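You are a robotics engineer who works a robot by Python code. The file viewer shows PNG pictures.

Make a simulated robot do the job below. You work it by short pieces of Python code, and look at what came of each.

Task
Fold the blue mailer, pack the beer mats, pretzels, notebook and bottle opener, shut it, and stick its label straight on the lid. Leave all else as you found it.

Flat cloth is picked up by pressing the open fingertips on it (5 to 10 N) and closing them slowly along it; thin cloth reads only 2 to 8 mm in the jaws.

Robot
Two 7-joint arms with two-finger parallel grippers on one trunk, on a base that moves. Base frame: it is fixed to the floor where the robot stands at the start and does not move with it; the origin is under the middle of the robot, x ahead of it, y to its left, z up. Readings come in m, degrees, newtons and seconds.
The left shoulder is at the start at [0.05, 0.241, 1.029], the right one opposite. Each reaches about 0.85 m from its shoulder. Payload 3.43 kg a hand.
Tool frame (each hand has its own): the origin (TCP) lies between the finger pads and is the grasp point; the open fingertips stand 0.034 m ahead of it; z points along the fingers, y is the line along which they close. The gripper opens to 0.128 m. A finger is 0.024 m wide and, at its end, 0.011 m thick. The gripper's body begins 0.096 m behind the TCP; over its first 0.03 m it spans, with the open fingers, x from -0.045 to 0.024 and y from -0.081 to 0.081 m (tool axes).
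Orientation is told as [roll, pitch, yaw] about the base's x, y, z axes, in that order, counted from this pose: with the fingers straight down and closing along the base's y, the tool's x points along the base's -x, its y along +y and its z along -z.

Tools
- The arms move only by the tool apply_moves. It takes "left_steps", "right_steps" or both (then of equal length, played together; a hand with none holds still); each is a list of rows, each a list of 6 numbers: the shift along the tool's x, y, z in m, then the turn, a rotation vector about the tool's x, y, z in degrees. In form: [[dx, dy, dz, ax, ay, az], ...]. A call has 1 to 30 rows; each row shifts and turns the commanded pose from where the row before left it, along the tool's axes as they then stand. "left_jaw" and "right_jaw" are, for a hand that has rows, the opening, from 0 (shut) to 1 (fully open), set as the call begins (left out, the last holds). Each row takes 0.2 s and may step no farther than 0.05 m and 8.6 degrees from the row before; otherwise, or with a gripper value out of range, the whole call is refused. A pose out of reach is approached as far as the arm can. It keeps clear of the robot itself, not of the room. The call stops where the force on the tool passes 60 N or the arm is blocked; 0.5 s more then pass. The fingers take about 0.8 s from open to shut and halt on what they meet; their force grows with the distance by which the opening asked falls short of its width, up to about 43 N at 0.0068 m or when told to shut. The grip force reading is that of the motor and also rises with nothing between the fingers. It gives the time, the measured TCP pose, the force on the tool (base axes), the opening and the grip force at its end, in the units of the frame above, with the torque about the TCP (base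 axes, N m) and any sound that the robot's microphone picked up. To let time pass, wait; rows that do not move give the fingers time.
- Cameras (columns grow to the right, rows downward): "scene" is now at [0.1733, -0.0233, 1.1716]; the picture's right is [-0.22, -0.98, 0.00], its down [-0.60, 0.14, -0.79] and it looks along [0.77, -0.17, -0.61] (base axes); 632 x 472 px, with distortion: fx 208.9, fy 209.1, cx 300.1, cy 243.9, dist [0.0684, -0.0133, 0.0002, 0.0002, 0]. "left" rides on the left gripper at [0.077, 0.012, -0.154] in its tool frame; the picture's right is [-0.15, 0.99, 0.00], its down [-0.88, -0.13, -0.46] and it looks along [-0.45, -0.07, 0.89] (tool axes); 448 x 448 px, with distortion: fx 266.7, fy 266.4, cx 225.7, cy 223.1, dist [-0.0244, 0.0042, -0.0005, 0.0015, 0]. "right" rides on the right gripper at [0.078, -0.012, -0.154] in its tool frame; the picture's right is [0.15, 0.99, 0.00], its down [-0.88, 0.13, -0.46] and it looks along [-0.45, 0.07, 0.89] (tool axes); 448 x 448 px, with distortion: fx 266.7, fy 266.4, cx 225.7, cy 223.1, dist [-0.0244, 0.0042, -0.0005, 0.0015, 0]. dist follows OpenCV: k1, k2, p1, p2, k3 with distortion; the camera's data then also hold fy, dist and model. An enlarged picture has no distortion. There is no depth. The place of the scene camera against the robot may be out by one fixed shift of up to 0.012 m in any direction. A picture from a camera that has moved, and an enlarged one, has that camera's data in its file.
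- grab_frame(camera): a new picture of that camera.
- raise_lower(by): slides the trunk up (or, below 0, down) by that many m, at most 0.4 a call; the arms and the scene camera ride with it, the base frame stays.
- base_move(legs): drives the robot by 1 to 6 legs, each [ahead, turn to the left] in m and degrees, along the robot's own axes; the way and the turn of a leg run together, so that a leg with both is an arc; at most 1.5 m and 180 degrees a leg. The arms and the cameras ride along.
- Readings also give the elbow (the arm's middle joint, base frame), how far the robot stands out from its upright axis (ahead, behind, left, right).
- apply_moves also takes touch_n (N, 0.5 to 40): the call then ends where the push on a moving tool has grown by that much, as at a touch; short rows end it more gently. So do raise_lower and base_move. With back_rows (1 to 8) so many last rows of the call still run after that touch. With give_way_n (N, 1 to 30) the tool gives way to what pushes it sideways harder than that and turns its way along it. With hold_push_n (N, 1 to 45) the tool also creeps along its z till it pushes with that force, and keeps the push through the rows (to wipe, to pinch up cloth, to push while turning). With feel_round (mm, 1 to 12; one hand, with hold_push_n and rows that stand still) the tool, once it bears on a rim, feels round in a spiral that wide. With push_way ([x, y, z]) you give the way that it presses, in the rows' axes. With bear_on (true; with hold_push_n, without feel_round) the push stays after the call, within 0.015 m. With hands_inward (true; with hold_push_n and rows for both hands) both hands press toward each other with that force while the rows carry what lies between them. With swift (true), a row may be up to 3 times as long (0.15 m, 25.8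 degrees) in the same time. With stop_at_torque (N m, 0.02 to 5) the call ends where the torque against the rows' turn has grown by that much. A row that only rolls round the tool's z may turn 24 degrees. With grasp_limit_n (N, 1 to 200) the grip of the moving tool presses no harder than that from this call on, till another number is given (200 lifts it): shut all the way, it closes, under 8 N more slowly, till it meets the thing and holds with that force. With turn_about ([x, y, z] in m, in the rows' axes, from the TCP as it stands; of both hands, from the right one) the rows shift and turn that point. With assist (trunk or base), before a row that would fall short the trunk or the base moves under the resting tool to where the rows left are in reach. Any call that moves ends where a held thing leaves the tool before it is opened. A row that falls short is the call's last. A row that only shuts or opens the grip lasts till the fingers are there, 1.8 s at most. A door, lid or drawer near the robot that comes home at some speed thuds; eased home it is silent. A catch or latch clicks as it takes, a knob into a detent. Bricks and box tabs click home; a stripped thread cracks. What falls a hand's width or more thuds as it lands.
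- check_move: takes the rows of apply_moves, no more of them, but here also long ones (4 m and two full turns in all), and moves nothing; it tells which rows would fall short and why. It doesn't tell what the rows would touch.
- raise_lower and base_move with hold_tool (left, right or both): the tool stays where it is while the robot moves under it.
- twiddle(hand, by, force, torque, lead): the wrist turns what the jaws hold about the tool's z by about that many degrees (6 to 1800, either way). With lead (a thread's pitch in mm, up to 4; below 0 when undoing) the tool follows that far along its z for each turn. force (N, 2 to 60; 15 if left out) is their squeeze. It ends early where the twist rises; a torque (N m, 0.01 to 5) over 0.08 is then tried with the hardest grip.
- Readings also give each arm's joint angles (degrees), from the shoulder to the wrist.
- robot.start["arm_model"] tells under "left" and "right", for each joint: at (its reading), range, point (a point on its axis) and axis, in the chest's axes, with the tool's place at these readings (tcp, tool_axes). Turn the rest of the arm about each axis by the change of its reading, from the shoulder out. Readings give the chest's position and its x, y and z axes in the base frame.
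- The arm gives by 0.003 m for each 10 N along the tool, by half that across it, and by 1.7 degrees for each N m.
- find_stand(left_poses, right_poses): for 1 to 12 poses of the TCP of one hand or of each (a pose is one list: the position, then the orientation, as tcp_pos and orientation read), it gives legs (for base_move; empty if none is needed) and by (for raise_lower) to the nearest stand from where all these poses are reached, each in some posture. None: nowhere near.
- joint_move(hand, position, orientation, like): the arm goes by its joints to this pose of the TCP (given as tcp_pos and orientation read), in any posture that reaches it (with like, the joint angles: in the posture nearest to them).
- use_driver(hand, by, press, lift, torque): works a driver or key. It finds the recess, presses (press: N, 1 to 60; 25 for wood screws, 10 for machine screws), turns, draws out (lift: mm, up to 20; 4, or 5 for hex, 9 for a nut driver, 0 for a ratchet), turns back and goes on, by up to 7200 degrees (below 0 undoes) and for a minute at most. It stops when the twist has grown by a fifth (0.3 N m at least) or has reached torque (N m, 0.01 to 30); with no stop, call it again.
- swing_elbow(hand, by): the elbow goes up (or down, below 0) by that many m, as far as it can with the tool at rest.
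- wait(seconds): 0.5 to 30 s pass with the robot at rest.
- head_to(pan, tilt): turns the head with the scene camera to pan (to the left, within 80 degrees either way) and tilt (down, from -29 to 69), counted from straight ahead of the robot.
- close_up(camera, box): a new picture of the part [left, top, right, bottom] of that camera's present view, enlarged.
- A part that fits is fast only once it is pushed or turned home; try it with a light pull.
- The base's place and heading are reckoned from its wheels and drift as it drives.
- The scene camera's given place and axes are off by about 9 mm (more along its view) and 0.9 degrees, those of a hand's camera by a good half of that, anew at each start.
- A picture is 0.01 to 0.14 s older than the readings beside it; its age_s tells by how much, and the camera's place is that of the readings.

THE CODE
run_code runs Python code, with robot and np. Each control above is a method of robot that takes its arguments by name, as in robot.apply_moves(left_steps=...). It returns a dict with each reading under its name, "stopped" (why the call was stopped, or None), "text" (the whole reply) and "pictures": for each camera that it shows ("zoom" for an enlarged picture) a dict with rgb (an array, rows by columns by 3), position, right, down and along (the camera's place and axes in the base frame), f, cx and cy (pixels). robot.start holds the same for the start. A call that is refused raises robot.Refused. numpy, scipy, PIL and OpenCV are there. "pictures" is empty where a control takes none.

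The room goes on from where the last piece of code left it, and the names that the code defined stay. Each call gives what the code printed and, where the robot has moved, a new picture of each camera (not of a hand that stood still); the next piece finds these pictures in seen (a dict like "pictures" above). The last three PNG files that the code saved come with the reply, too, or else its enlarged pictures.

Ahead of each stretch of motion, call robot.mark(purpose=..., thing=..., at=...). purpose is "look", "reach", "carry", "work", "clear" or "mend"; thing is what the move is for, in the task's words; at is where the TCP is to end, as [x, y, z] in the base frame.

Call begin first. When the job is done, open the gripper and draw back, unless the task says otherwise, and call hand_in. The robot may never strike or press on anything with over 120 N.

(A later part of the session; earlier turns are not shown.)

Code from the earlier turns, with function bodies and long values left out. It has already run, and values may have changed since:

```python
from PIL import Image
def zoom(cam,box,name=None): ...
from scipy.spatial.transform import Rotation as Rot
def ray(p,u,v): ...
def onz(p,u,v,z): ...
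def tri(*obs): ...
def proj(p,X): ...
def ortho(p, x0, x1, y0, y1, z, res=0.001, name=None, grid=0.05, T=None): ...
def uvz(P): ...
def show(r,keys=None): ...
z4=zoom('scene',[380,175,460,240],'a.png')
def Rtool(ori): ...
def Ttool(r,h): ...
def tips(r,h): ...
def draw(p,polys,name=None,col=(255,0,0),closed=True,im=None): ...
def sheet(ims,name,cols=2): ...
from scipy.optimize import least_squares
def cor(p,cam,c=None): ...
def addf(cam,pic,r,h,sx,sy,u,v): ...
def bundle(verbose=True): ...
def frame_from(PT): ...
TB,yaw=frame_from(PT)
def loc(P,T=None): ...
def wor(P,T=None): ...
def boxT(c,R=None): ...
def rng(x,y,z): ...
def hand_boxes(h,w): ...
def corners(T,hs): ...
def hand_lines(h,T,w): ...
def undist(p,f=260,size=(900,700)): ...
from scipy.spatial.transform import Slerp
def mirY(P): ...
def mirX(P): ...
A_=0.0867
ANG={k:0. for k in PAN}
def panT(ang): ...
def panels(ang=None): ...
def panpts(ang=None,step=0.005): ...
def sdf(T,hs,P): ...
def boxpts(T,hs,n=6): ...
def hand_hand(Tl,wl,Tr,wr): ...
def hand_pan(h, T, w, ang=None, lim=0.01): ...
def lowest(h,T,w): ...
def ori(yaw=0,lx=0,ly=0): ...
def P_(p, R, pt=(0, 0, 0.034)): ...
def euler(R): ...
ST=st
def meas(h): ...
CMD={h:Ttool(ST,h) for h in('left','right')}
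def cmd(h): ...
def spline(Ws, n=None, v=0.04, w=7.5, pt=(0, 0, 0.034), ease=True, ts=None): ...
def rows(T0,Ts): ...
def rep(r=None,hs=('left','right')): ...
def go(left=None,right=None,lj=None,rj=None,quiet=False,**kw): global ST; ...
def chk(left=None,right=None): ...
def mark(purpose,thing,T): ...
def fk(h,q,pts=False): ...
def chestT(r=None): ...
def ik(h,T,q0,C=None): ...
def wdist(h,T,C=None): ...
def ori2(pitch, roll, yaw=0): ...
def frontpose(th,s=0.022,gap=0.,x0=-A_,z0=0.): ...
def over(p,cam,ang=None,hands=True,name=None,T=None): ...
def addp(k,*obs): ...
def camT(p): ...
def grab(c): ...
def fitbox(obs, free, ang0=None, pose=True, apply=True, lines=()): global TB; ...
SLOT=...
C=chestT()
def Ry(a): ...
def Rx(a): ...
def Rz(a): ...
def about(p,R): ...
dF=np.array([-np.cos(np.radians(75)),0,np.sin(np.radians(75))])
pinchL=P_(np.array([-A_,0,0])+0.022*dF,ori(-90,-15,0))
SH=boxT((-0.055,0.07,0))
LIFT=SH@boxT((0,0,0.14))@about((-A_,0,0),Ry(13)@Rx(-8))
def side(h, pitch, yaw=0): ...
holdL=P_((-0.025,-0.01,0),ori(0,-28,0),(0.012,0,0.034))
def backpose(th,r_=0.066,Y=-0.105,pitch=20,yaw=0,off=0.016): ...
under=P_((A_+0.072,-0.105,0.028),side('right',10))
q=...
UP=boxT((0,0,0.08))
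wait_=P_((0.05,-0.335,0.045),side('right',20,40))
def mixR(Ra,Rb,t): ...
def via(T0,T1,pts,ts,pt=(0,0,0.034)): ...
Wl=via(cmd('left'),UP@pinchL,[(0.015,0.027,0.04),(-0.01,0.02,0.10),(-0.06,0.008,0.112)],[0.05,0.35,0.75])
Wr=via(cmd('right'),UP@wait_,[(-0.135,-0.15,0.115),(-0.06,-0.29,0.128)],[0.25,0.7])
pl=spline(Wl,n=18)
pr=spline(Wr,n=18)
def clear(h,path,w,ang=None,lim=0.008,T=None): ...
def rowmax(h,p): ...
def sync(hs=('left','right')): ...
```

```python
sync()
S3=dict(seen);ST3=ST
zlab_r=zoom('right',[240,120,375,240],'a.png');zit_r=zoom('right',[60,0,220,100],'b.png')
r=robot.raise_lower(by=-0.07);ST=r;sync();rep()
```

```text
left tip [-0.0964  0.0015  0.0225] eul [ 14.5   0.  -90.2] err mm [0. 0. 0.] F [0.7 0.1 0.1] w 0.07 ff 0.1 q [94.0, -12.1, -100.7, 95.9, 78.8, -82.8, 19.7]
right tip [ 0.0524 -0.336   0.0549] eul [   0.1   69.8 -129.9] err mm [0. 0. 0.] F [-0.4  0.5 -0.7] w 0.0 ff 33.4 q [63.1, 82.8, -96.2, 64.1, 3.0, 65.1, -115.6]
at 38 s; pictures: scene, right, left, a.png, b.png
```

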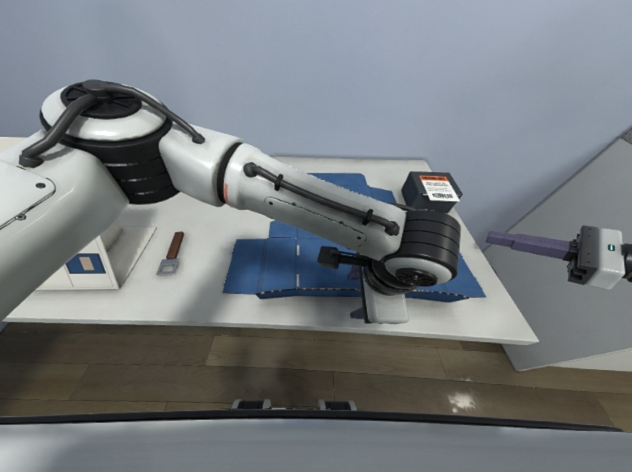

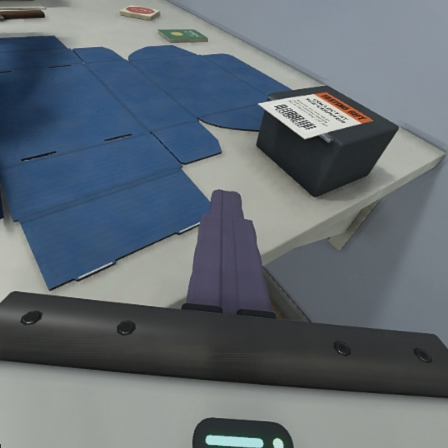

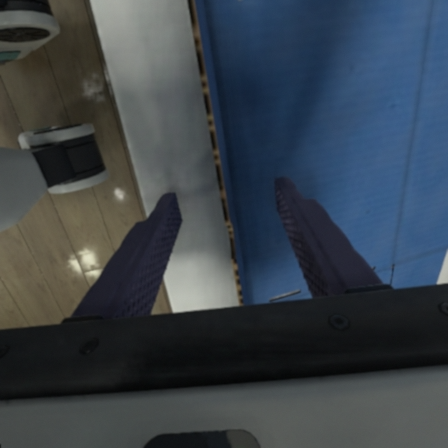

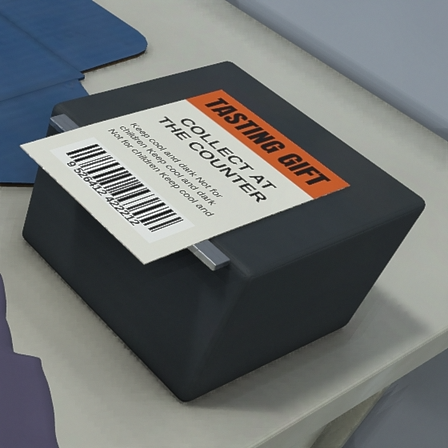

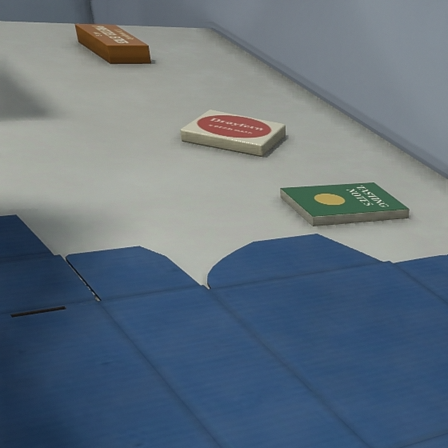

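```python
zlab_r2=zoom('right',[250,60,410,200]);zlab_s2=zoom('scene',[385,155,490,233])
G0=cmd('left')
mark('reach','blue mailer (front wall)',G0)
r=go(left=[G0],lj=0.0)
def liftT(f,fy=None):
    fy=f if fy is None else fy
    return boxT((-0.055*f,0.07*fy,0.14*f))@about((-A_,0,0),Ry(13*f)@Rx(-8*fy))
W=[G0,liftT(0.4,0.2)@G0,liftT(1)@G0]
mark('carry','blue mailer',W[-1])
r=go(left=spline(W,n=10))
gr=grab('right');Image.fromarray(gr['rgb']).save('a.png')
```

```text
left tip [-0.095   0.0023  0.0228] eul [ 14.7  -0.1 -90.1] err mm [1.3 0.9 0.3] F [ 2.  -0.9  2.1] w 0.0025 ff 42.5 q [94.0, -12.1, -100.7, 95.9, 78.7, -82.8, 19.8]
['left_mean force: [0.31, 0.13, 0.44]', 'right_mean force: [0.08, -0.01, -0.01]', "left joints allow a turn about the tool's z of: [190.0, -170.0]"]
left tip [-0.1468  0.0767  0.1645] eul [  1.7  -7.6 -88.8] err mm [-0.8  2.   0.9] F [0.5 0.3 0.7] w 0.0025 ff 42.9 q [100.5, 8.9, -79.0, 113.4, 100.6, -90.6, 17.6]
["left joints allow a turn about the tool's z of: [190.0, -190.0]"]
at 42 s; pictures: scene, left, a.png
```

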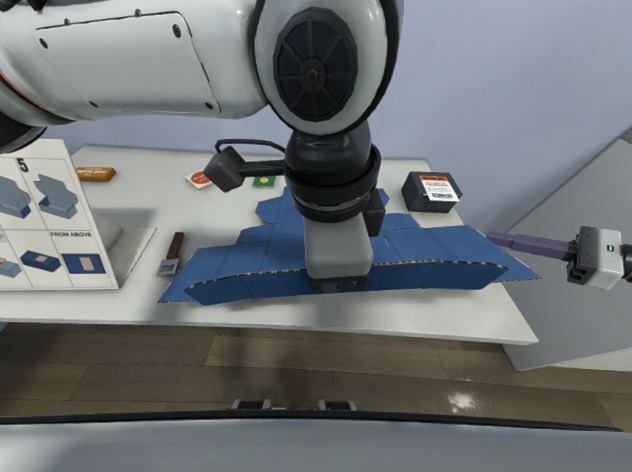

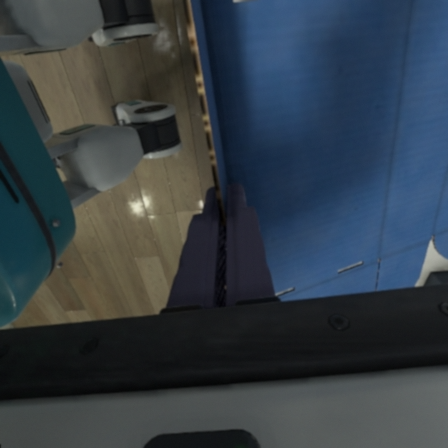

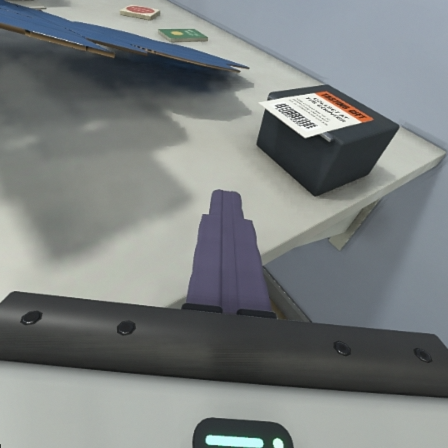

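```python
Tbl=TB@meas('left')@np.linalg.inv(G0)
zr=zoom('right',[0,0,270,130]);zs=zoom('scene',[300,170,500,320])
sheet([over(zr,'right',T=Tbl,hands=False),zr['rgb']],'a.png');over(zs,'scene',T=Tbl,name='b.png',hands=False)
P=panels();print(loc(wor(P['EBR'],Tbl)),loc(wor(P['T'],Tbl))[[2,5]])
```

```text
[[ 0.0333 -0.0586  0.1192]
 [ 0.0352 -0.1379  0.1297]
 [ 0.0382 -0.1409  0.1295]
 [ 0.0948 -0.1412  0.1167]
 [ 0.105  -0.1185  0.1112]
 [ 0.1074 -0.059   0.1025]] [[ 0.3347  0.1795  0.0181]
 [ 0.3401 -0.0405  0.0473]]
at 42 s; pictures: a.png, b.png
```

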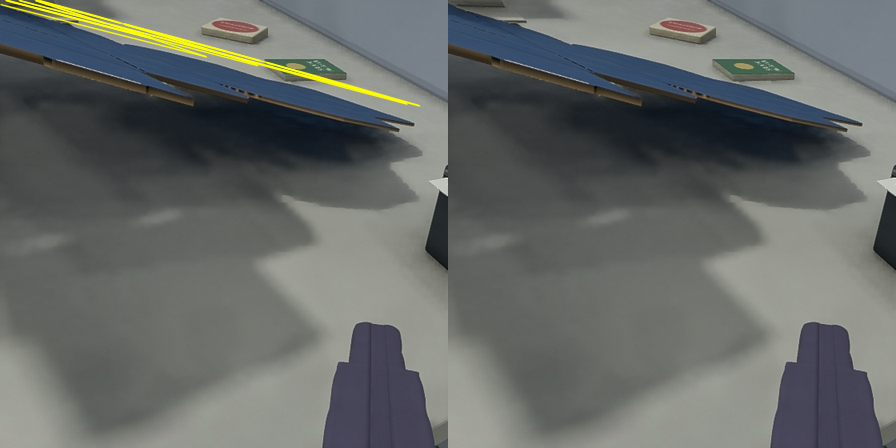

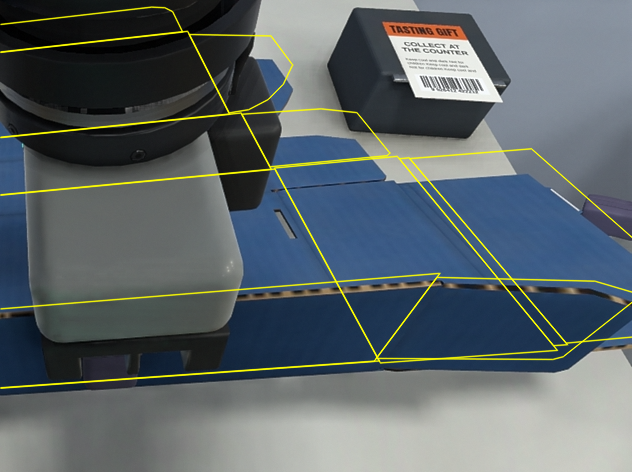

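```python
zrc=cor(zr,'right');zsc=cor(zs,'scene')
for nm,a,b in(('ear near outer',(147,87),(386,177)),('ear far outer',(194,103),(358,138)),('side back outer',(44,58),(528,175))):
    x,e=tri((zrc,*a),(zsc,*b));print(nm,loc(x),e)
# sagging blank: base pitched about the front crease
for extra in(7,9):
    Tm=Tbl@about((-A_,0,0),Ry(extra));P=panels({'B':4,'Lid':3});print(extra,loc(wor(P['EBR'],Tm))[[2,3]],loc(wor(P['IR'],Tm))[1])
Tm=np.linalg.inv(TB)@Tbl@about((-A_,0,0),Ry(8));am={'B':4,'Lid':3,'F':67,'SR':-3,'SL':-3}
U0=SH@P_((A_+0.072,-0.103,0.028),side('right',10))
Wr=[cmd('right'),P_((0.085,-0.26,0.038),side('right',15,25)),P_((0.10,-0.15,0.03),side('right',11,12)),U0]
pr=spline(Wr,n=14)
print(clear('right',pr,0,am,0.03,Tm),min(lowest('right',T,0) for T in pr),chk(right=pr))
print([wor((0,0,-0.15),T)[:3].round(3) for T in pr[::3]])
```

```text
ear near outer [ 0.028  -0.1435  0.1107] [0.0032, 0.0032]
ear far outer [ 0.0614 -0.1357  0.1049] [0.0118, 0.0118]
side back outer [-0.0158 -0.2029  0.1461] [0.013, 0.013]
7 [[ 0.0323 -0.1438  0.109 ]
 [ 0.0881 -0.1445  0.0933]] [ 0.0239 -0.2308  0.1239]
9 [[ 0.0301 -0.1446  0.1032]
 [ 0.0853 -0.1456  0.0856]] [ 0.0218 -0.2316  0.1184]
{'IR': (0.0241, 'house', 11), 'Lid': (0.0241, 'tip+', 13), 'DR': (0.0212, 'fin+', 13), 'B': (0.0277, 'tip-', 13), 'EBR': (0.0193, 'body', 13)} (0.0063, 'body') every row is in reach
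[array([-0.049, -0.463,  0.114]), array([ 0.008, -0.423,  0.086]), array([ 0.045, -0.362,  0.071]), array([ 0.075, -0.294,  0.063]), array([ 0.1  , -0.225,  0.06 ])]
at 42 s; pictures: scene
```

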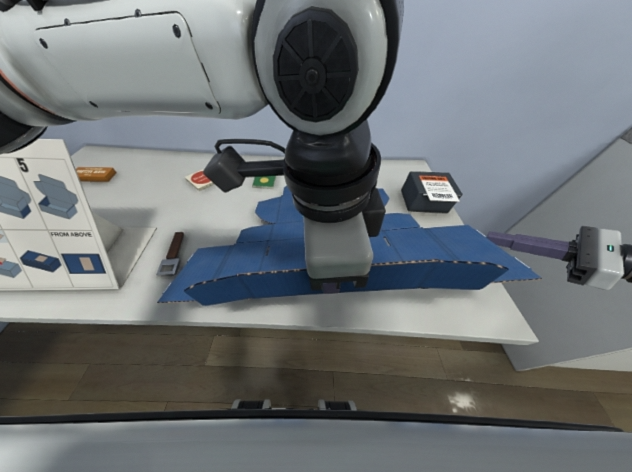

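```python
LABO={'nl':[('right',zlab_r,21,144),('scene',z4,308,316)],'nr':[('right',zlab_r,144,265),('scene',z4,493,327)],'fr':[('right',zlab_r,350,190),('scene',z4,411,151)],'fl':[('right',zlab_r,218,89),('scene',z4,245,141)]}
for k,o in LABO.items():
    x,e=tri(*[(cor(p,c),u,v) for c,p,u,v in o]);print(k,loc(x),e)
mark('reach','blue mailer (back wall)',U0)
r=go(right=pr)
zs=zoom('scene',[340,170,540,320],'a.png')
```

```text
nl [ 0.1701 -0.2377  0.0708] [0.0014, 0.0014]
nr [ 0.1644 -0.314   0.0702] [0.0006, 0.0006]
fr [ 0.279  -0.3234  0.0702] [0.0004, 0.0004]
fl [ 0.2822 -0.2459  0.0725] [0.0007, 0.0007]
right tip [ 0.1008 -0.0342  0.0302] eul [ -0.9  80.2 -91. ] err mm [-2.9 -1.2  2.1] F [ 0.3 -0.6  0.1] w 0.0 ff 33.3 q [65.2, 38.0, -95.9, 39.4, -4.2, 84.3, -117.9]
["right joints allow a turn about the tool's z of: [300.0, -60.0]"]
at 46 s; pictures: scene, right, a.png
```

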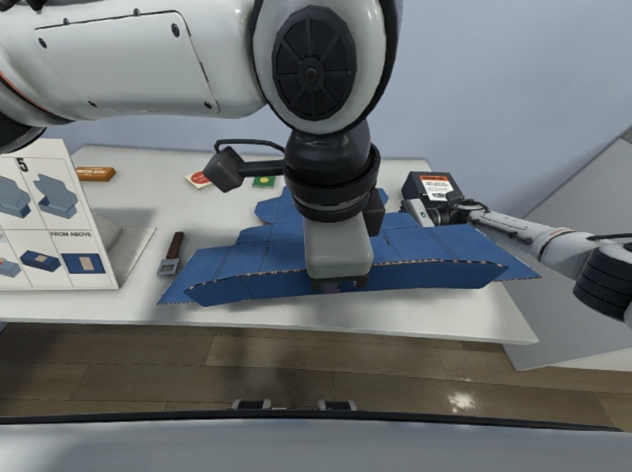

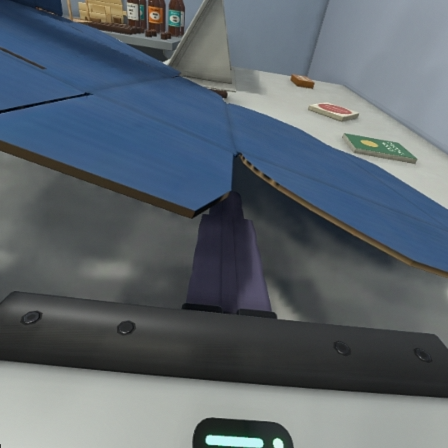

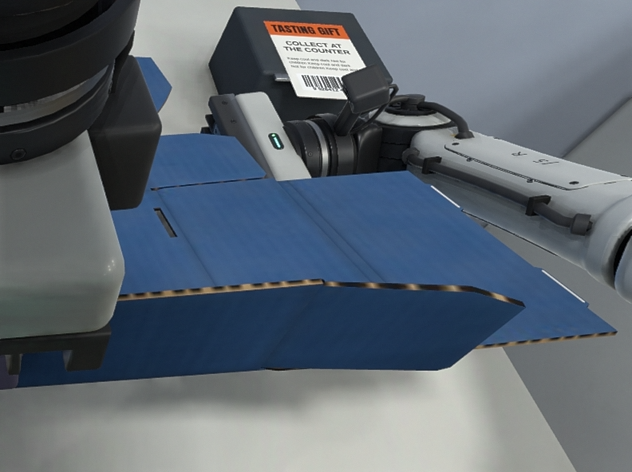

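```python
SH=boxT((-0.059,0.07,0))
DOWN=SH@boxT((0,0,0.001))@about((-A_,0,0),Ry(-11))@G0
mid=boxT((-0.058,0.07,0.06))@about((-A_,0,0),Ry(0)@Rx(-3))@G0
mark('carry','blue mailer',DOWN)
r=go(left=spline([cmd('left'),mid,DOWN],n=11));rep(hs=['right'])
gr=grab('right');Image.fromarray(gr['rgb']).save('a.png')
zs=zoom('scene',[300,170,540,350],'b.png')
```

```text
left tip [-0.1583  0.0724  0.0379] eul [ 22.6  -1.  -90.3] err mm [ 2.8  1.4 17.4] F [ 0.4 -0.2  0.3] w 0.0025 ff 42.7 q [98.4, -7.7, -102.1, 123.0, 72.0, -88.6, 42.7]
["left hand out of reach, approached as far as the arm can: row 10 (row 10: the arm would meet the robot's body; short by 0.011 m and 2.0 degrees)", "left joints allow a turn about the tool's z of: [210.0, -50.0]"]
right tip [ 0.1007 -0.0341  0.03  ] eul [ -0.8  80.2 -90.9] err mm [-3.  -1.2  1.9] F [-0.9  0.9 -1. ] w 0.0 ff 33.0 q [65.0, 37.9, -95.9, 39.2, -4.1, 84.4, -118.1]
["left hand out of reach, approached as far as the arm can: row 10 (row 10: the arm would meet the robot's body; short by 0.011 m and 2.0 degrees)", "left joints allow a turn about the tool's z of: [210.0, -50.0]"]
at 48 s; pictures: scene, left, a.png, b.png
```

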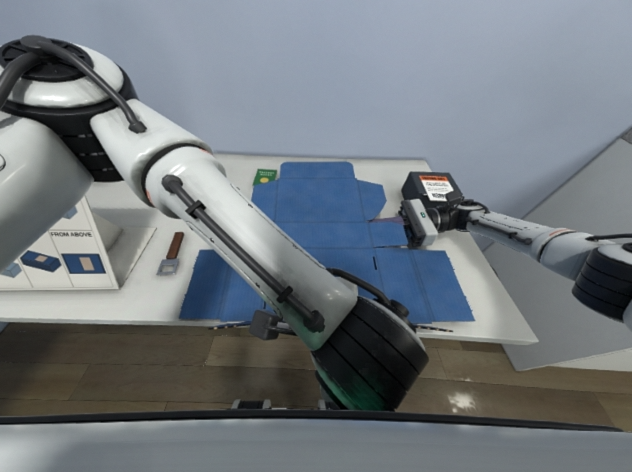

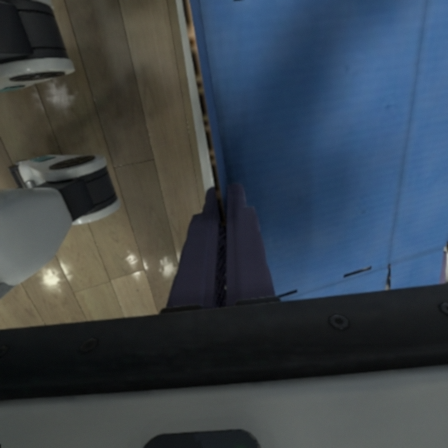

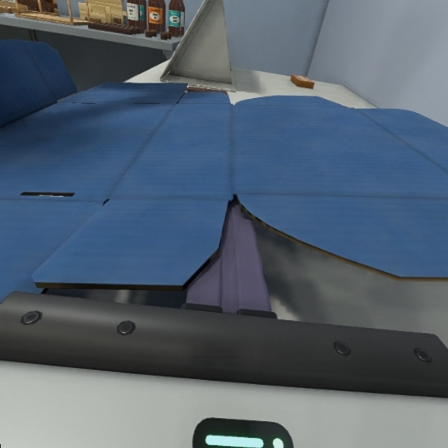

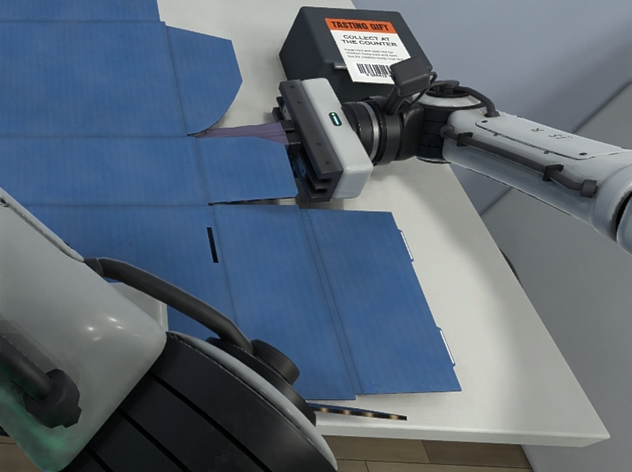

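```python
print(robot.check_move(left_steps=[[0,0,0,0,0,0]])['text'])
sync(['left'])
DOWN=SH@boxT((0,0,0.0005))@about((-A_,0,0),Ry(-3))@G0
holdL=P_((-0.025,-0.01,0),ori(0,-28,0),(0.012,0,0.034))
H0=SH@boxT((0,0,0.018))@holdL
Wl=via(DOWN,H0,[(-0.175,0.072,0.07),(-0.165,0.07,0.108),(-0.115,0.065,0.10)],[0.0,0.15,0.65])
print(chk(left=[DOWN]+Wl[1:]+[SH@holdL]))
```

```text
every row is in reach
every row is in reach
at 48 s; pictures: scene
```

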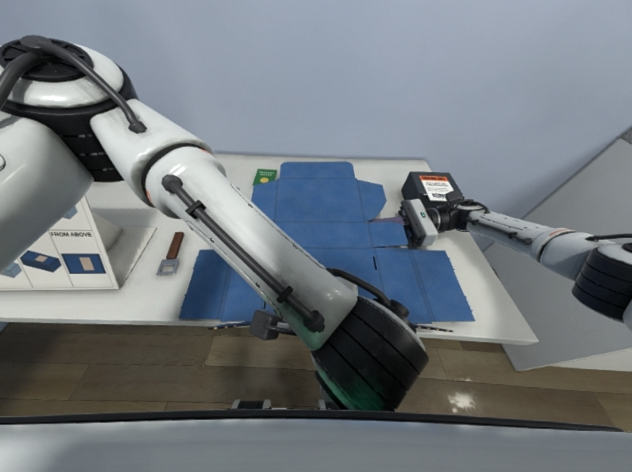

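```python
mark('carry','blue mailer',DOWN)
r=go(left=spline([cmd('left'),DOWN],n=3));rep(hs=['right'])
gl=grab('left');gr=grab('right')
Tm=TB@SH@about((-A_,0,0),Ry(-12))
sheet([over(undist(gl,f=300,size=(500,500)),'left',{'F':84},T=Tm),over(undist(gr,f=300,size=(500,500)),'right',{'F':84},T=Tm)],'a.png')
```

```text
left tip [-0.1561  0.0707  0.0236] eul [ 17.4   0.  -90.2] err mm [ 0.5 -0.8  1.1] F [-1.1  0.4  2.7] w 0.0025 ff 43.0 q [96.0, -5.9, -102.6, 119.3, 74.5, -85.8, 37.1]
["left joints allow a turn about the tool's z of: [210.0, -60.0]"]
right tip [ 0.1007 -0.0342  0.0303] eul [ -0.7  80.3 -90.8] err mm [-3.1 -1.2  2.1] F [ 0.2 -0.8 -1.5] w 0.0 ff 33.4 q [65.0, 37.9, -95.9, 39.1, -4.1, 84.5, -118.1]
["left joints allow a turn about the tool's z of: [210.0, -60.0]"]
at 49 s; pictures: scene, left, a.png
```

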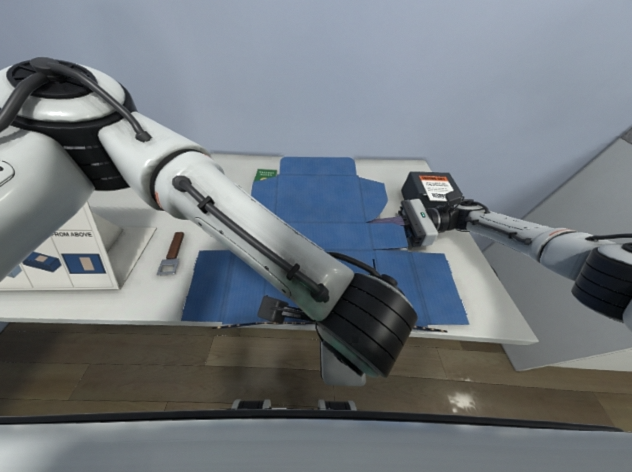

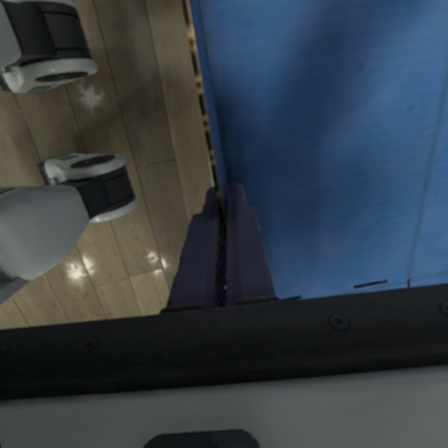

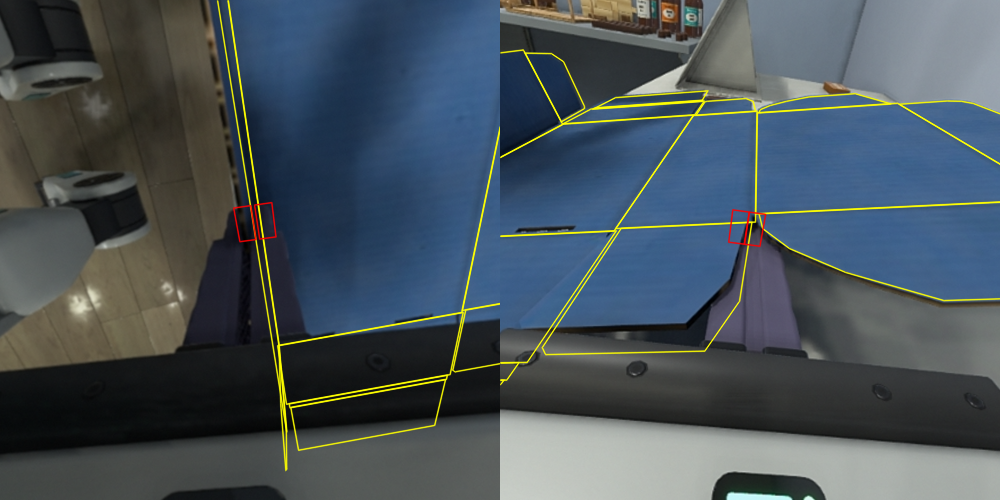

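```python
zs=zoom('scene',[365,185,470,275])
im=over(zs,'scene',{'F':84},T=Tm,hands=False)
im=draw(cor(zs,'scene'),hand_lines('right',Ttool(ST,'right'),0),closed=False,im=im)
sheet([zs['rgb'],im],'a.png')
```

```text
at 49 s; pictures: a.png
```

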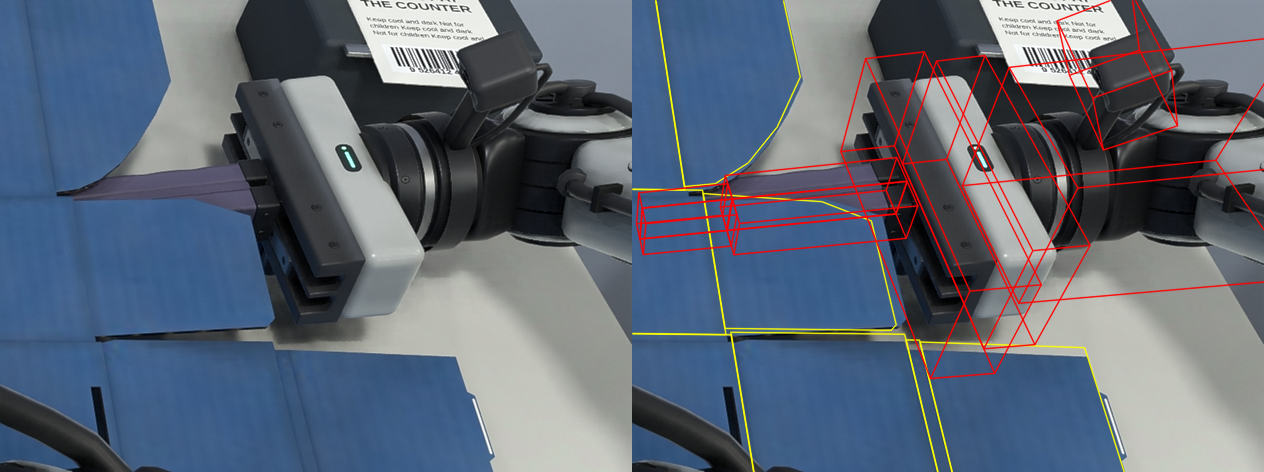

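```python
_hb=hand_boxes
def hand_boxes(h,w):
    B=_hb(h,w);y=max(0.064,w/2+0.017)
    B['body']=rng((-.045,.024),(-y,y),(-.126,-.096));B['house']=rng((-.045,.024),(-.064,.064),(-.145,-.126))
    return B
Tml=SH@about((-A_,0,0),Ry(-12))
H0=SH@boxT((0,0,0.017))@holdL
Wl=via(cmd('left'),H0,[(-0.174,0.072,0.07),(-0.165,0.07,0.105),(-0.118,0.065,0.095)],[0.0,0.18,0.65])
pl=[cmd('left')]+spline(Wl,n=20)
print(rowmax('left',pl),clear('left',pl,0.09,{'F':75},0.012,Tml),chk(left=pl))
```

```text
(np.float64(0.025), np.float64(5.4)) {'F': (0.0103, 'tip-', 11), 'base': (0.004, 'tip-', 20)} every row is in reach
at 49 s; pictures: scene
```

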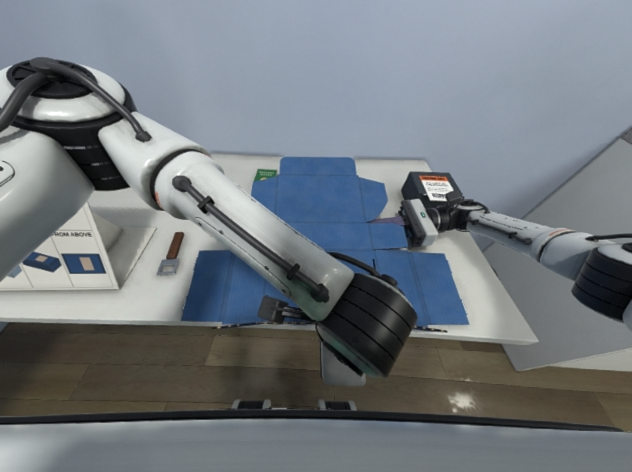

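```python
mark('reach','blue mailer (hold the base)',SH@holdL)
r=go(left=[cmd('left')]+pl,lj=0.09);rep(hs=['right'])
gl=grab('left');gr=grab('right')
sheet([over(undist(gl,f=300,size=(500,500)),'left',T=Tm),over(undist(gr,f=300,size=(500,500)),'right',T=Tm)],'a.png')
```

```text
STOPPED stopped in row 22 (left hand): the force on the tool passed its limit at 64 N (the readings are from after the stop); the commanded pose is now the measured one
left tip [-0.1022  0.0565  0.0451] eul [  8.2 -23.6 -18.9] err mm [0. 0. 0.] F [1.2 0.4 0.2] w 0.1062 ff 0.2 q [94.3, -6.0, -100.0, 113.8, 68.4, -91.8, 104.2]
["left joints allow a turn about the tool's z of: [280.0, -80.0]", 'stops so far: 1, the hardest at 64 N', 'stopped in row 22 (left hand): the force on the tool passed its limit at 64 N (the readings are from after the stop); the commanded pose is now the measured one']
STOPPED stopped in row 22 (left hand): the force on the tool passed its limit at 64 N (the readings are from after the stop); the commanded pose is now the measured one
right tip [ 0.1056 -0.0298  0.0411] eul [-11.9  78.5 -98.8] err mm [ 3.8  3.4 13.8] F [ 0.4  0.2 -0.1] w 0.0 ff 33.3 q [67.5, 34.0, -97.2, 32.9, -5.6, 89.5, -114.4]
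["left joints allow a turn about the tool's z of: [280.0, -80.0]", 'stops so far: 1, the hardest at 64 N', 'stopped in row 22 (left hand): the force on the tool passed its limit at 64 N (the readings are from after the stop); the commanded pose is now the measured one']
at 55 s; hardest force stop 64 N; pictures: scene, right, left, a.png
```

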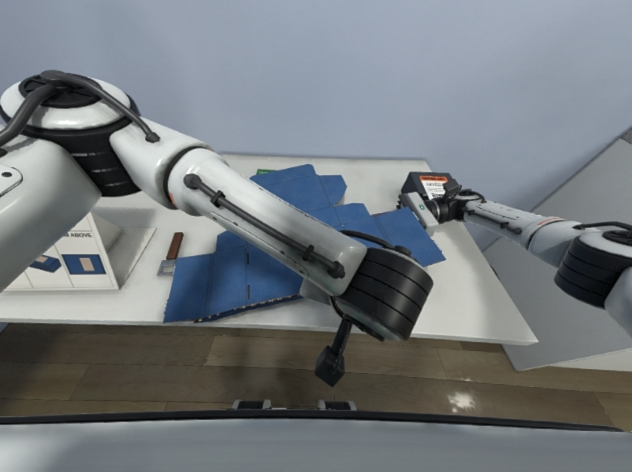

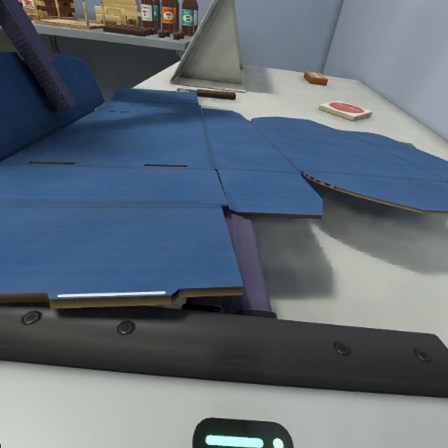

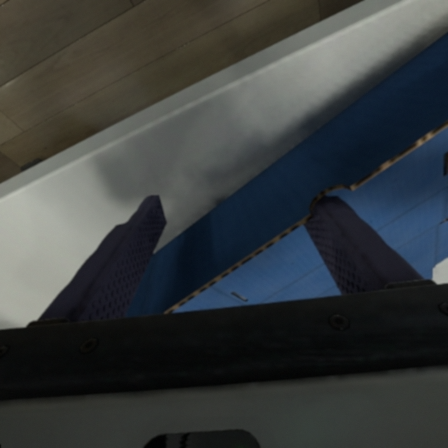

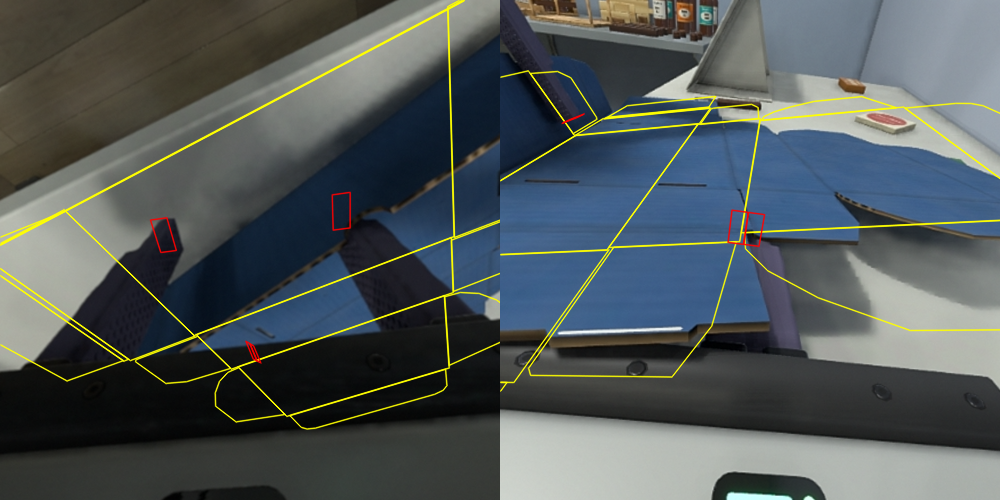

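```python
print(ST['text']);sync()
zs=zoom('scene',[140,130,480,345],'a.png')
zs2=zoom('scene',[365,155,490,275],'b.png')
zr2=zoom('right',[130,40,448,240],'c.png')
```

```text
time_s: 54.7
left_tcp_pos: [0.6814, -0.5246, 0.8585]
left_orientation: [8.2, -23.6, -2.7]
left_wrist_force: [1.0, 0.7, 0.2]
left_moment: [0.03, -0.03, -0.03]
left_gripper_width: 0.1062
left_finger_force: 0.2
left_joint angles: [94.3, -6.0, -100.0, 113.8, 68.4, -91.8, 104.2]
left_elbow: [0.6358, -0.2632, 1.1311]
right_tcp_pos: [0.9298, -0.5767, 0.8303]
right_orientation: [-11.9, 78.5, -82.6]
right_wrist_force: [0.3, 0.3, -0.1]
right_moment: [0.02, 0.0, 0.03]
right_gripper_width: 0.0
right_finger_force: 33.3
right_joint angles: [67.5, 34.0, -97.2, 32.9, -5.6, 89.5, -114.4]
right_elbow: [0.7407, -0.8423, 1.0042]
left joints allow a turn about the tool's z of: [280.0, -80.0]
trunk travel left (down, up): [-0.284, 0.117]
robot x, y, heading: [0.345, -0.54, 15.7]
stands out: [0.626, 0.28, 0.297, 0.468]
chest position: [0.3453, -0.5421, 1.1131]
chest axes: [[0.9616, 0.2745, 0.0005], [-0.2745, 0.9616, -0.0003], [-0.0006, 0.0001, 1.0]]
head pan, tilt: [0.1, 52.1]
stops so far: 1, the hardest at 64 N
stopped in row 22 (left hand): the force on the tool passed its limit at 64 N (the readings are from after the stop); the commanded pose is now the measured one
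at 55 s; pictures: a.png, b.png, c.png
```

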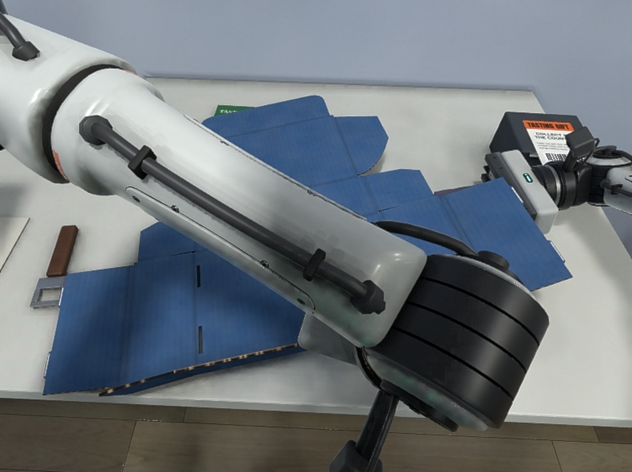

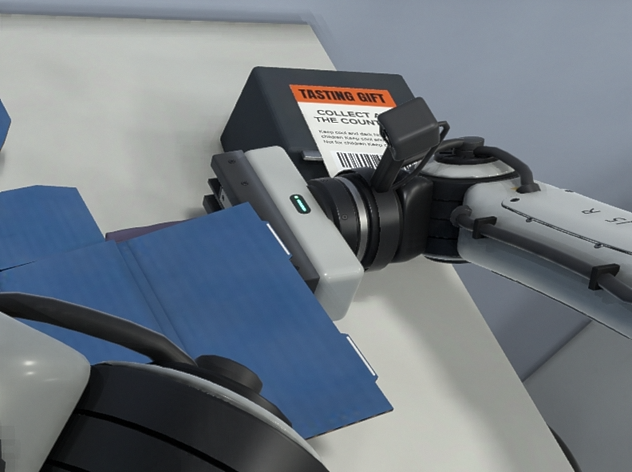

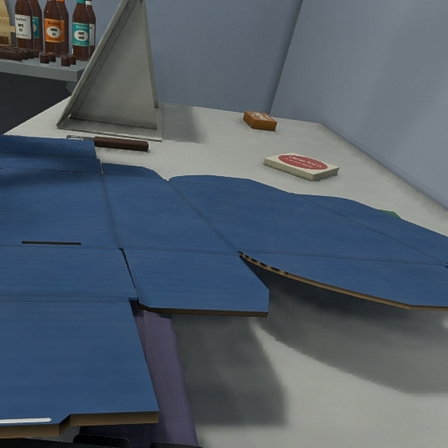

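```python
def fit6(obs,free,T0,ang0=None,lines=(),wa=0.02):
    a0={**ANG,**(ang0 or {})}
    def unpack(x):
        T=T0@boxT(x[:3],Rot.from_rotvec(np.radians(x[3:6])).as_matrix());a=dict(a0)
        for k,v in zip(free,x[6:]):
            for kk in k.split('+'):a[kk]=v
        return T,a
    g=[a0[k.split('+')[0]] for k in free]
    def res(x):
        T,a=unpack(x);Ts=panT(a);o=[]
        for cam,p,u,v,k,xy in obs:
            q=cor(p,cam);X=wor((list(xy)+[0])[:3],T@Ts[k]);o+=list((proj(q,X)[0]-(u,v))*np.linalg.norm(X-q['position'])/p['f']*1000)
        for cam,p,u,v,k,xy,xy2 in lines:
            q=cor(p,cam);X=wor([(list(xy)+[0])[:3],(list(xy2)+[0])[:3]],T@Ts[k]);oo,d=ray(q,u,v);n=np.cross(d,X[1]-X[0]);o.append((X[0]-oo)@n/np.linalg.norm(n)*1000)
        return np.r_[o,(x[6:]-g)*wa]
    s_=least_squares(res,np.r_[np.zeros(6),g],loss='soft_l1',x_scale=[.001]*3+[.3]*3+[1]*len(free));T,a=unpack(s_.x);L=np.linalg.inv(TB)@T
    print('pos',L[:3,3].round(4),'rpy',Rot.from_matrix(L[:3,:3]).as_euler('xyz',degrees=True).round(1),{k:round(float(v),1) for k,v in zip(free,s_.x[6:])},'res',np.round(s_.fun[:2*len(obs)+len(lines)],1))
    return T,a
gl=undist(grab('left'),f=300,size=(500,500))
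obs=[('scene',zs,u,v,k,xy) for u,v,k,xy in [(43,394,'IL',(-.082,.302)),(66,276,'IL',(.082,.302)),(201,355,'base',SLOT['FLn']),(200,326,'base',SLOT['FLf']),(198,288,'base',SLOT['BLn']),(197,264,'base',SLOT['BLf']),(502,178,'IR',(.082,-.302)),(573,276,'IR',(-.082,-.302)),(420,170,'EBR',(.151,-.214)),(377,116,'DR',(.305,-.194)),(388,137,'DR',(.241,-.194)),(330,116,'Lid',(.337,-.122))]]
obs+=[('right',zr2,u,v,k,xy) for u,v,k,xy in [(158,412,'IR',(.082,-.302)),(22,243,'base',SLOT['BRn']),(81,243,'base',SLOT['BRf']),(267,311,'EBR',(.151,-.214)),(240,253,'Lid',(.168,-.124))]]
ln=[('left',gl,u,v,'F',(-.169,.131),(-.169,-.131)) for u,v in[(205,335),(480,160)]]
Tc,ac=fit6(obs,['B','Lid','SR','IR','SL','EBR','F','DR'],TB@boxT((-0.03,0.09,0.02),Rz(25)),lines=ln)
sheet([over(zs,'scene',ac,T=Tc),over(gl,'left',ac,T=Tc),over(undist(grab('right'),f=300,size=(500,500)),'right',ac,T=Tc)],'a.png')
Lc=np.linalg.inv(TB)@Tc
for k,P in panels(ac).items():print(k,wor(P,Lc)[:,2].min().round(3),wor(P,Lc)[:,2].max().round(3),end='; ')
print();print(hand_pan('left',np.linalg.inv(Lc)@meas('left'),0.106,ac,0.03),hand_pan('right',np.linalg.inv(Lc)@meas('right'),0,ac,0.03))
LAB={k:tri(*[(cor(p,c),u,v) for c,p,u,v in o])[0] for k,o in LABO.items()}
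draw(cor(zs2,'scene'),[[LAB[k] for k in('nl','nr','fr','fl')]],'b.png');
```

```text
pos [-0.0152  0.1228  0.0295] rpy [-7.9 -1.1 10.4] {'B': -3.0, 'Lid': -0.6, 'SR': 1.8, 'IR': 13.7, 'SL': 5.0, 'EBR': 1.5, 'F': 71.5, 'DR': 1.9} res [-0.7  5.5  1.1 -0.9 -0.5 -2.1 -0.5  0.1  0.3 -2.   0.6  1.2 -0.  -2.8 -0.2  1.8 -0.5 -1.8 -1.3 -0.  -0.3  0.1  3.5 -0.1  0.6  0.2 -0.2 -0.2 -1.5
  0.7  0.4  1.5 -4.6 -0.3 -1.7  1.8]
base 0.009 0.049; F 0.01 0.123; B 0.01 0.049; Lid 0.004 0.045; T 0.003 0.037; DL -0.004 0.012; EBL -0.001 0.013; EFL -0.0 0.084; SL 0.005 0.013; ML 0.005 0.008; IL 0.001 0.008; DR 0.038 0.054; EBR 0.046 0.063; EFR 0.049 0.123; SR 0.046 0.064; MR 0.06 0.065; IR 0.061 0.096; 
{'base': (0.0197, 'tip+'), 'F': (0.0034, 'fin+')} {'EBR': (0.0016, 'tip+'), 'SR': (0.0004, 'fin-'), 'MR': (0.0001, 'fin-'), 'IR': (-0.0006, 'body')}
at 55 s; pictures: a.png, b.png
```

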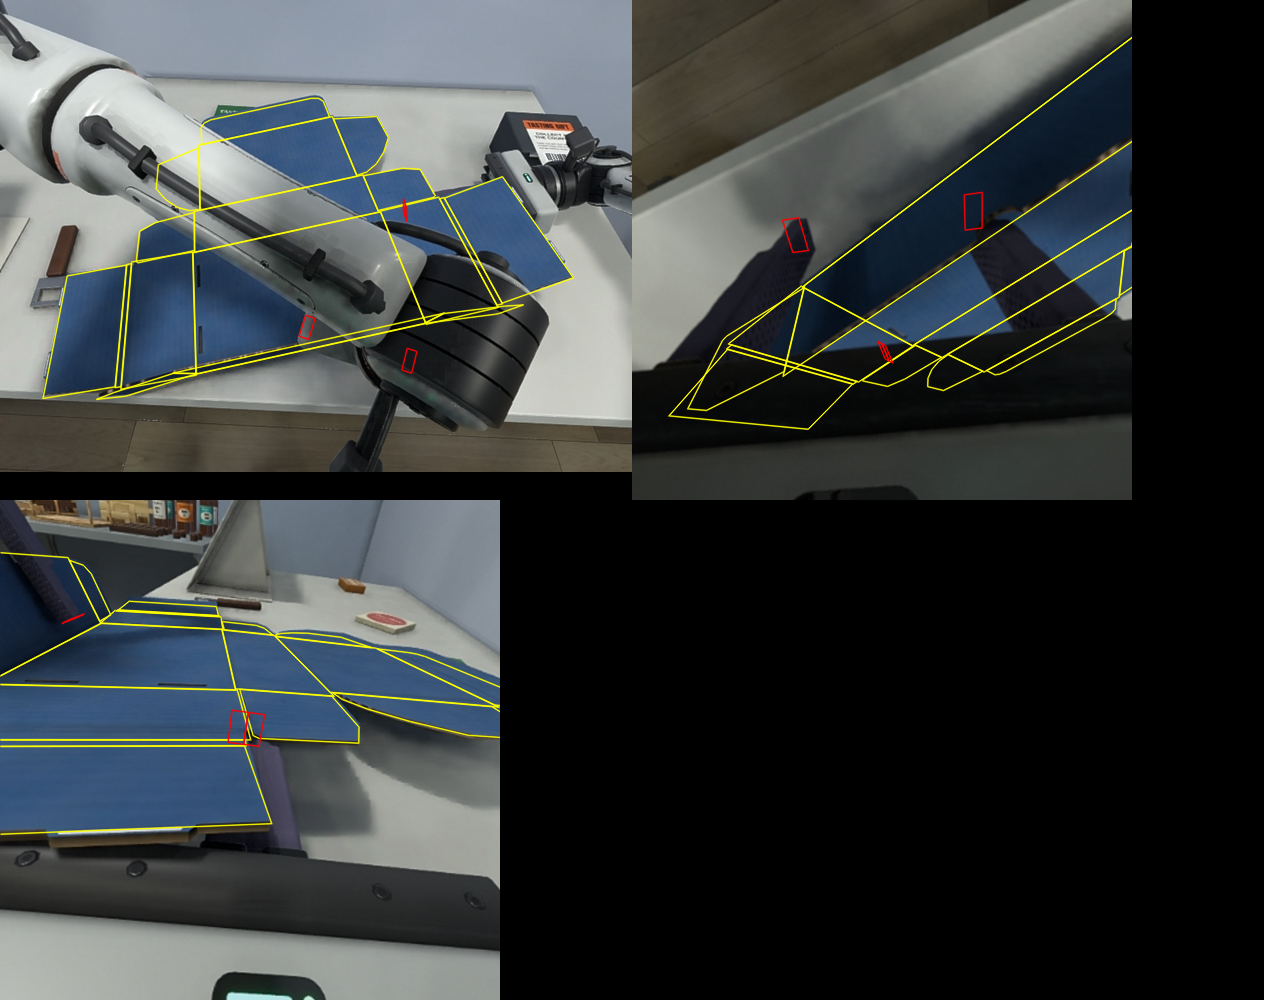

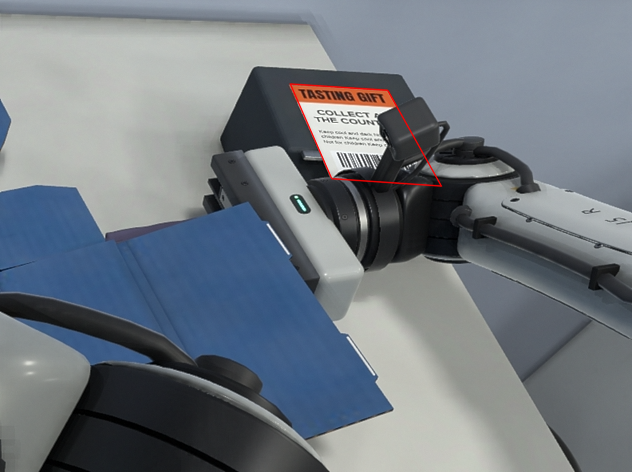

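```python
def pinchF(F,Y=0,r_=0.024):
    d=np.array([-np.cos(np.radians(F)),0,np.sin(np.radians(F))])
    return P_(np.array([-A_-0.001,Y,0])+r_*d,ori(-90,-(90-F),0))
Gb=pinchF(72,-0.02)
G1=Lc@Gb
print(np.round(np.linalg.inv(Lc)@meas('left'),3));print(G1[:3,3]+G1[:3,2]*.034)
pl=spline([cmd('left'),G1],n=12)
for i,T in enumerate(pl):print(i,hand_pan('left',np.linalg.inv(Lc)@T,0.106,ac,0.03),lowest('left',T,0.106))
# then: lift, and bring back
Lup=SH@boxT((0,0,0.13))@about((-A_,0,0),Ry(9)@Rx(-8))
Lmid=boxT((-0.012,-0.005,0.075))@Lc@about((-A_,0,0),Ry(5))
Ldown=SH@boxT((0,0,0.001))@about((-A_,0,0),Ry(0))
print(chk(left=[G1,Lmid@Gb,Lup@Gb,Ldown@Gb]))
```

```text
[[-0.806  0.437  0.398 -0.111]
 [ 0.498  0.866  0.057 -0.053]
 [-0.32   0.244 -0.916  0.042]
 [ 0.     0.     0.     1.   ]]
[-0.1062  0.0891  0.053 ]
0 {'base': (0.0207, 'tip+'), 'F': (0.0062, 'fin+')} (0.0315, 'tip-')
1 {'base': (0.0228, 'tip+'), 'F': (0.0113, 'fin+')} (0.0307, 'tip-')
2 {'base': (0.0253, 'tip+'), 'F': (0.0171, 'fin+')} (0.03, 'tip-')
3 {'base': (0.0275, 'tip+'), 'F': (0.0228, 'fin+')} (0.0294, 'tip-')
4 {'base': (0.0297, 'tip+'), 'F': (0.0282, 'fin+')} (0.0289, 'tip-')
5 {} (0.0287, 'tip-')
6 {} (0.0286, 'tip-')
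7 {} (0.0287, 'tip-')
8 {} (0.0291, 'tip-')
9 {} (0.0296, 'tip-')
10 {} (0.0302, 'tip-')
11 {} (0.0306, 'tip-')
every row is in reach
at 55 s; pictures: scene
```

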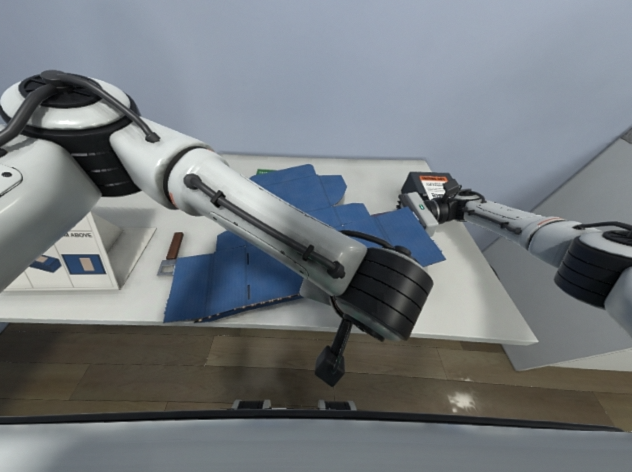

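```python
mark('mend','blue mailer (front wall)',G1)
r=go(left=pl,lj=0.10,touch_n=None) if False else go(left=pl,lj=0.10)
gl=undist(grab('left'),f=300,size=(500,500));zs=zoom('scene',[140,130,480,345])
sheet([over(zs,'scene',ac,T=Tc),over(gl,'left',ac,T=Tc)],'a.png')
```

```text
left tip [-0.1072  0.0901  0.0531] eul [ 19.   -8.3 -79.7] err mm [-1.   1.2  0. ] F [ 0.1 -0.1  0.7] w 0.0995 ff 0.1 q [101.7, 4.3, -102.5, 122.8, 73.3, -80.0, 43.3]
["left joints allow a turn about the tool's z of: [220.0, -140.0]", 'stops so far: 1, the hardest at 64 N']
at 58 s; pictures: scene, left, a.png
```

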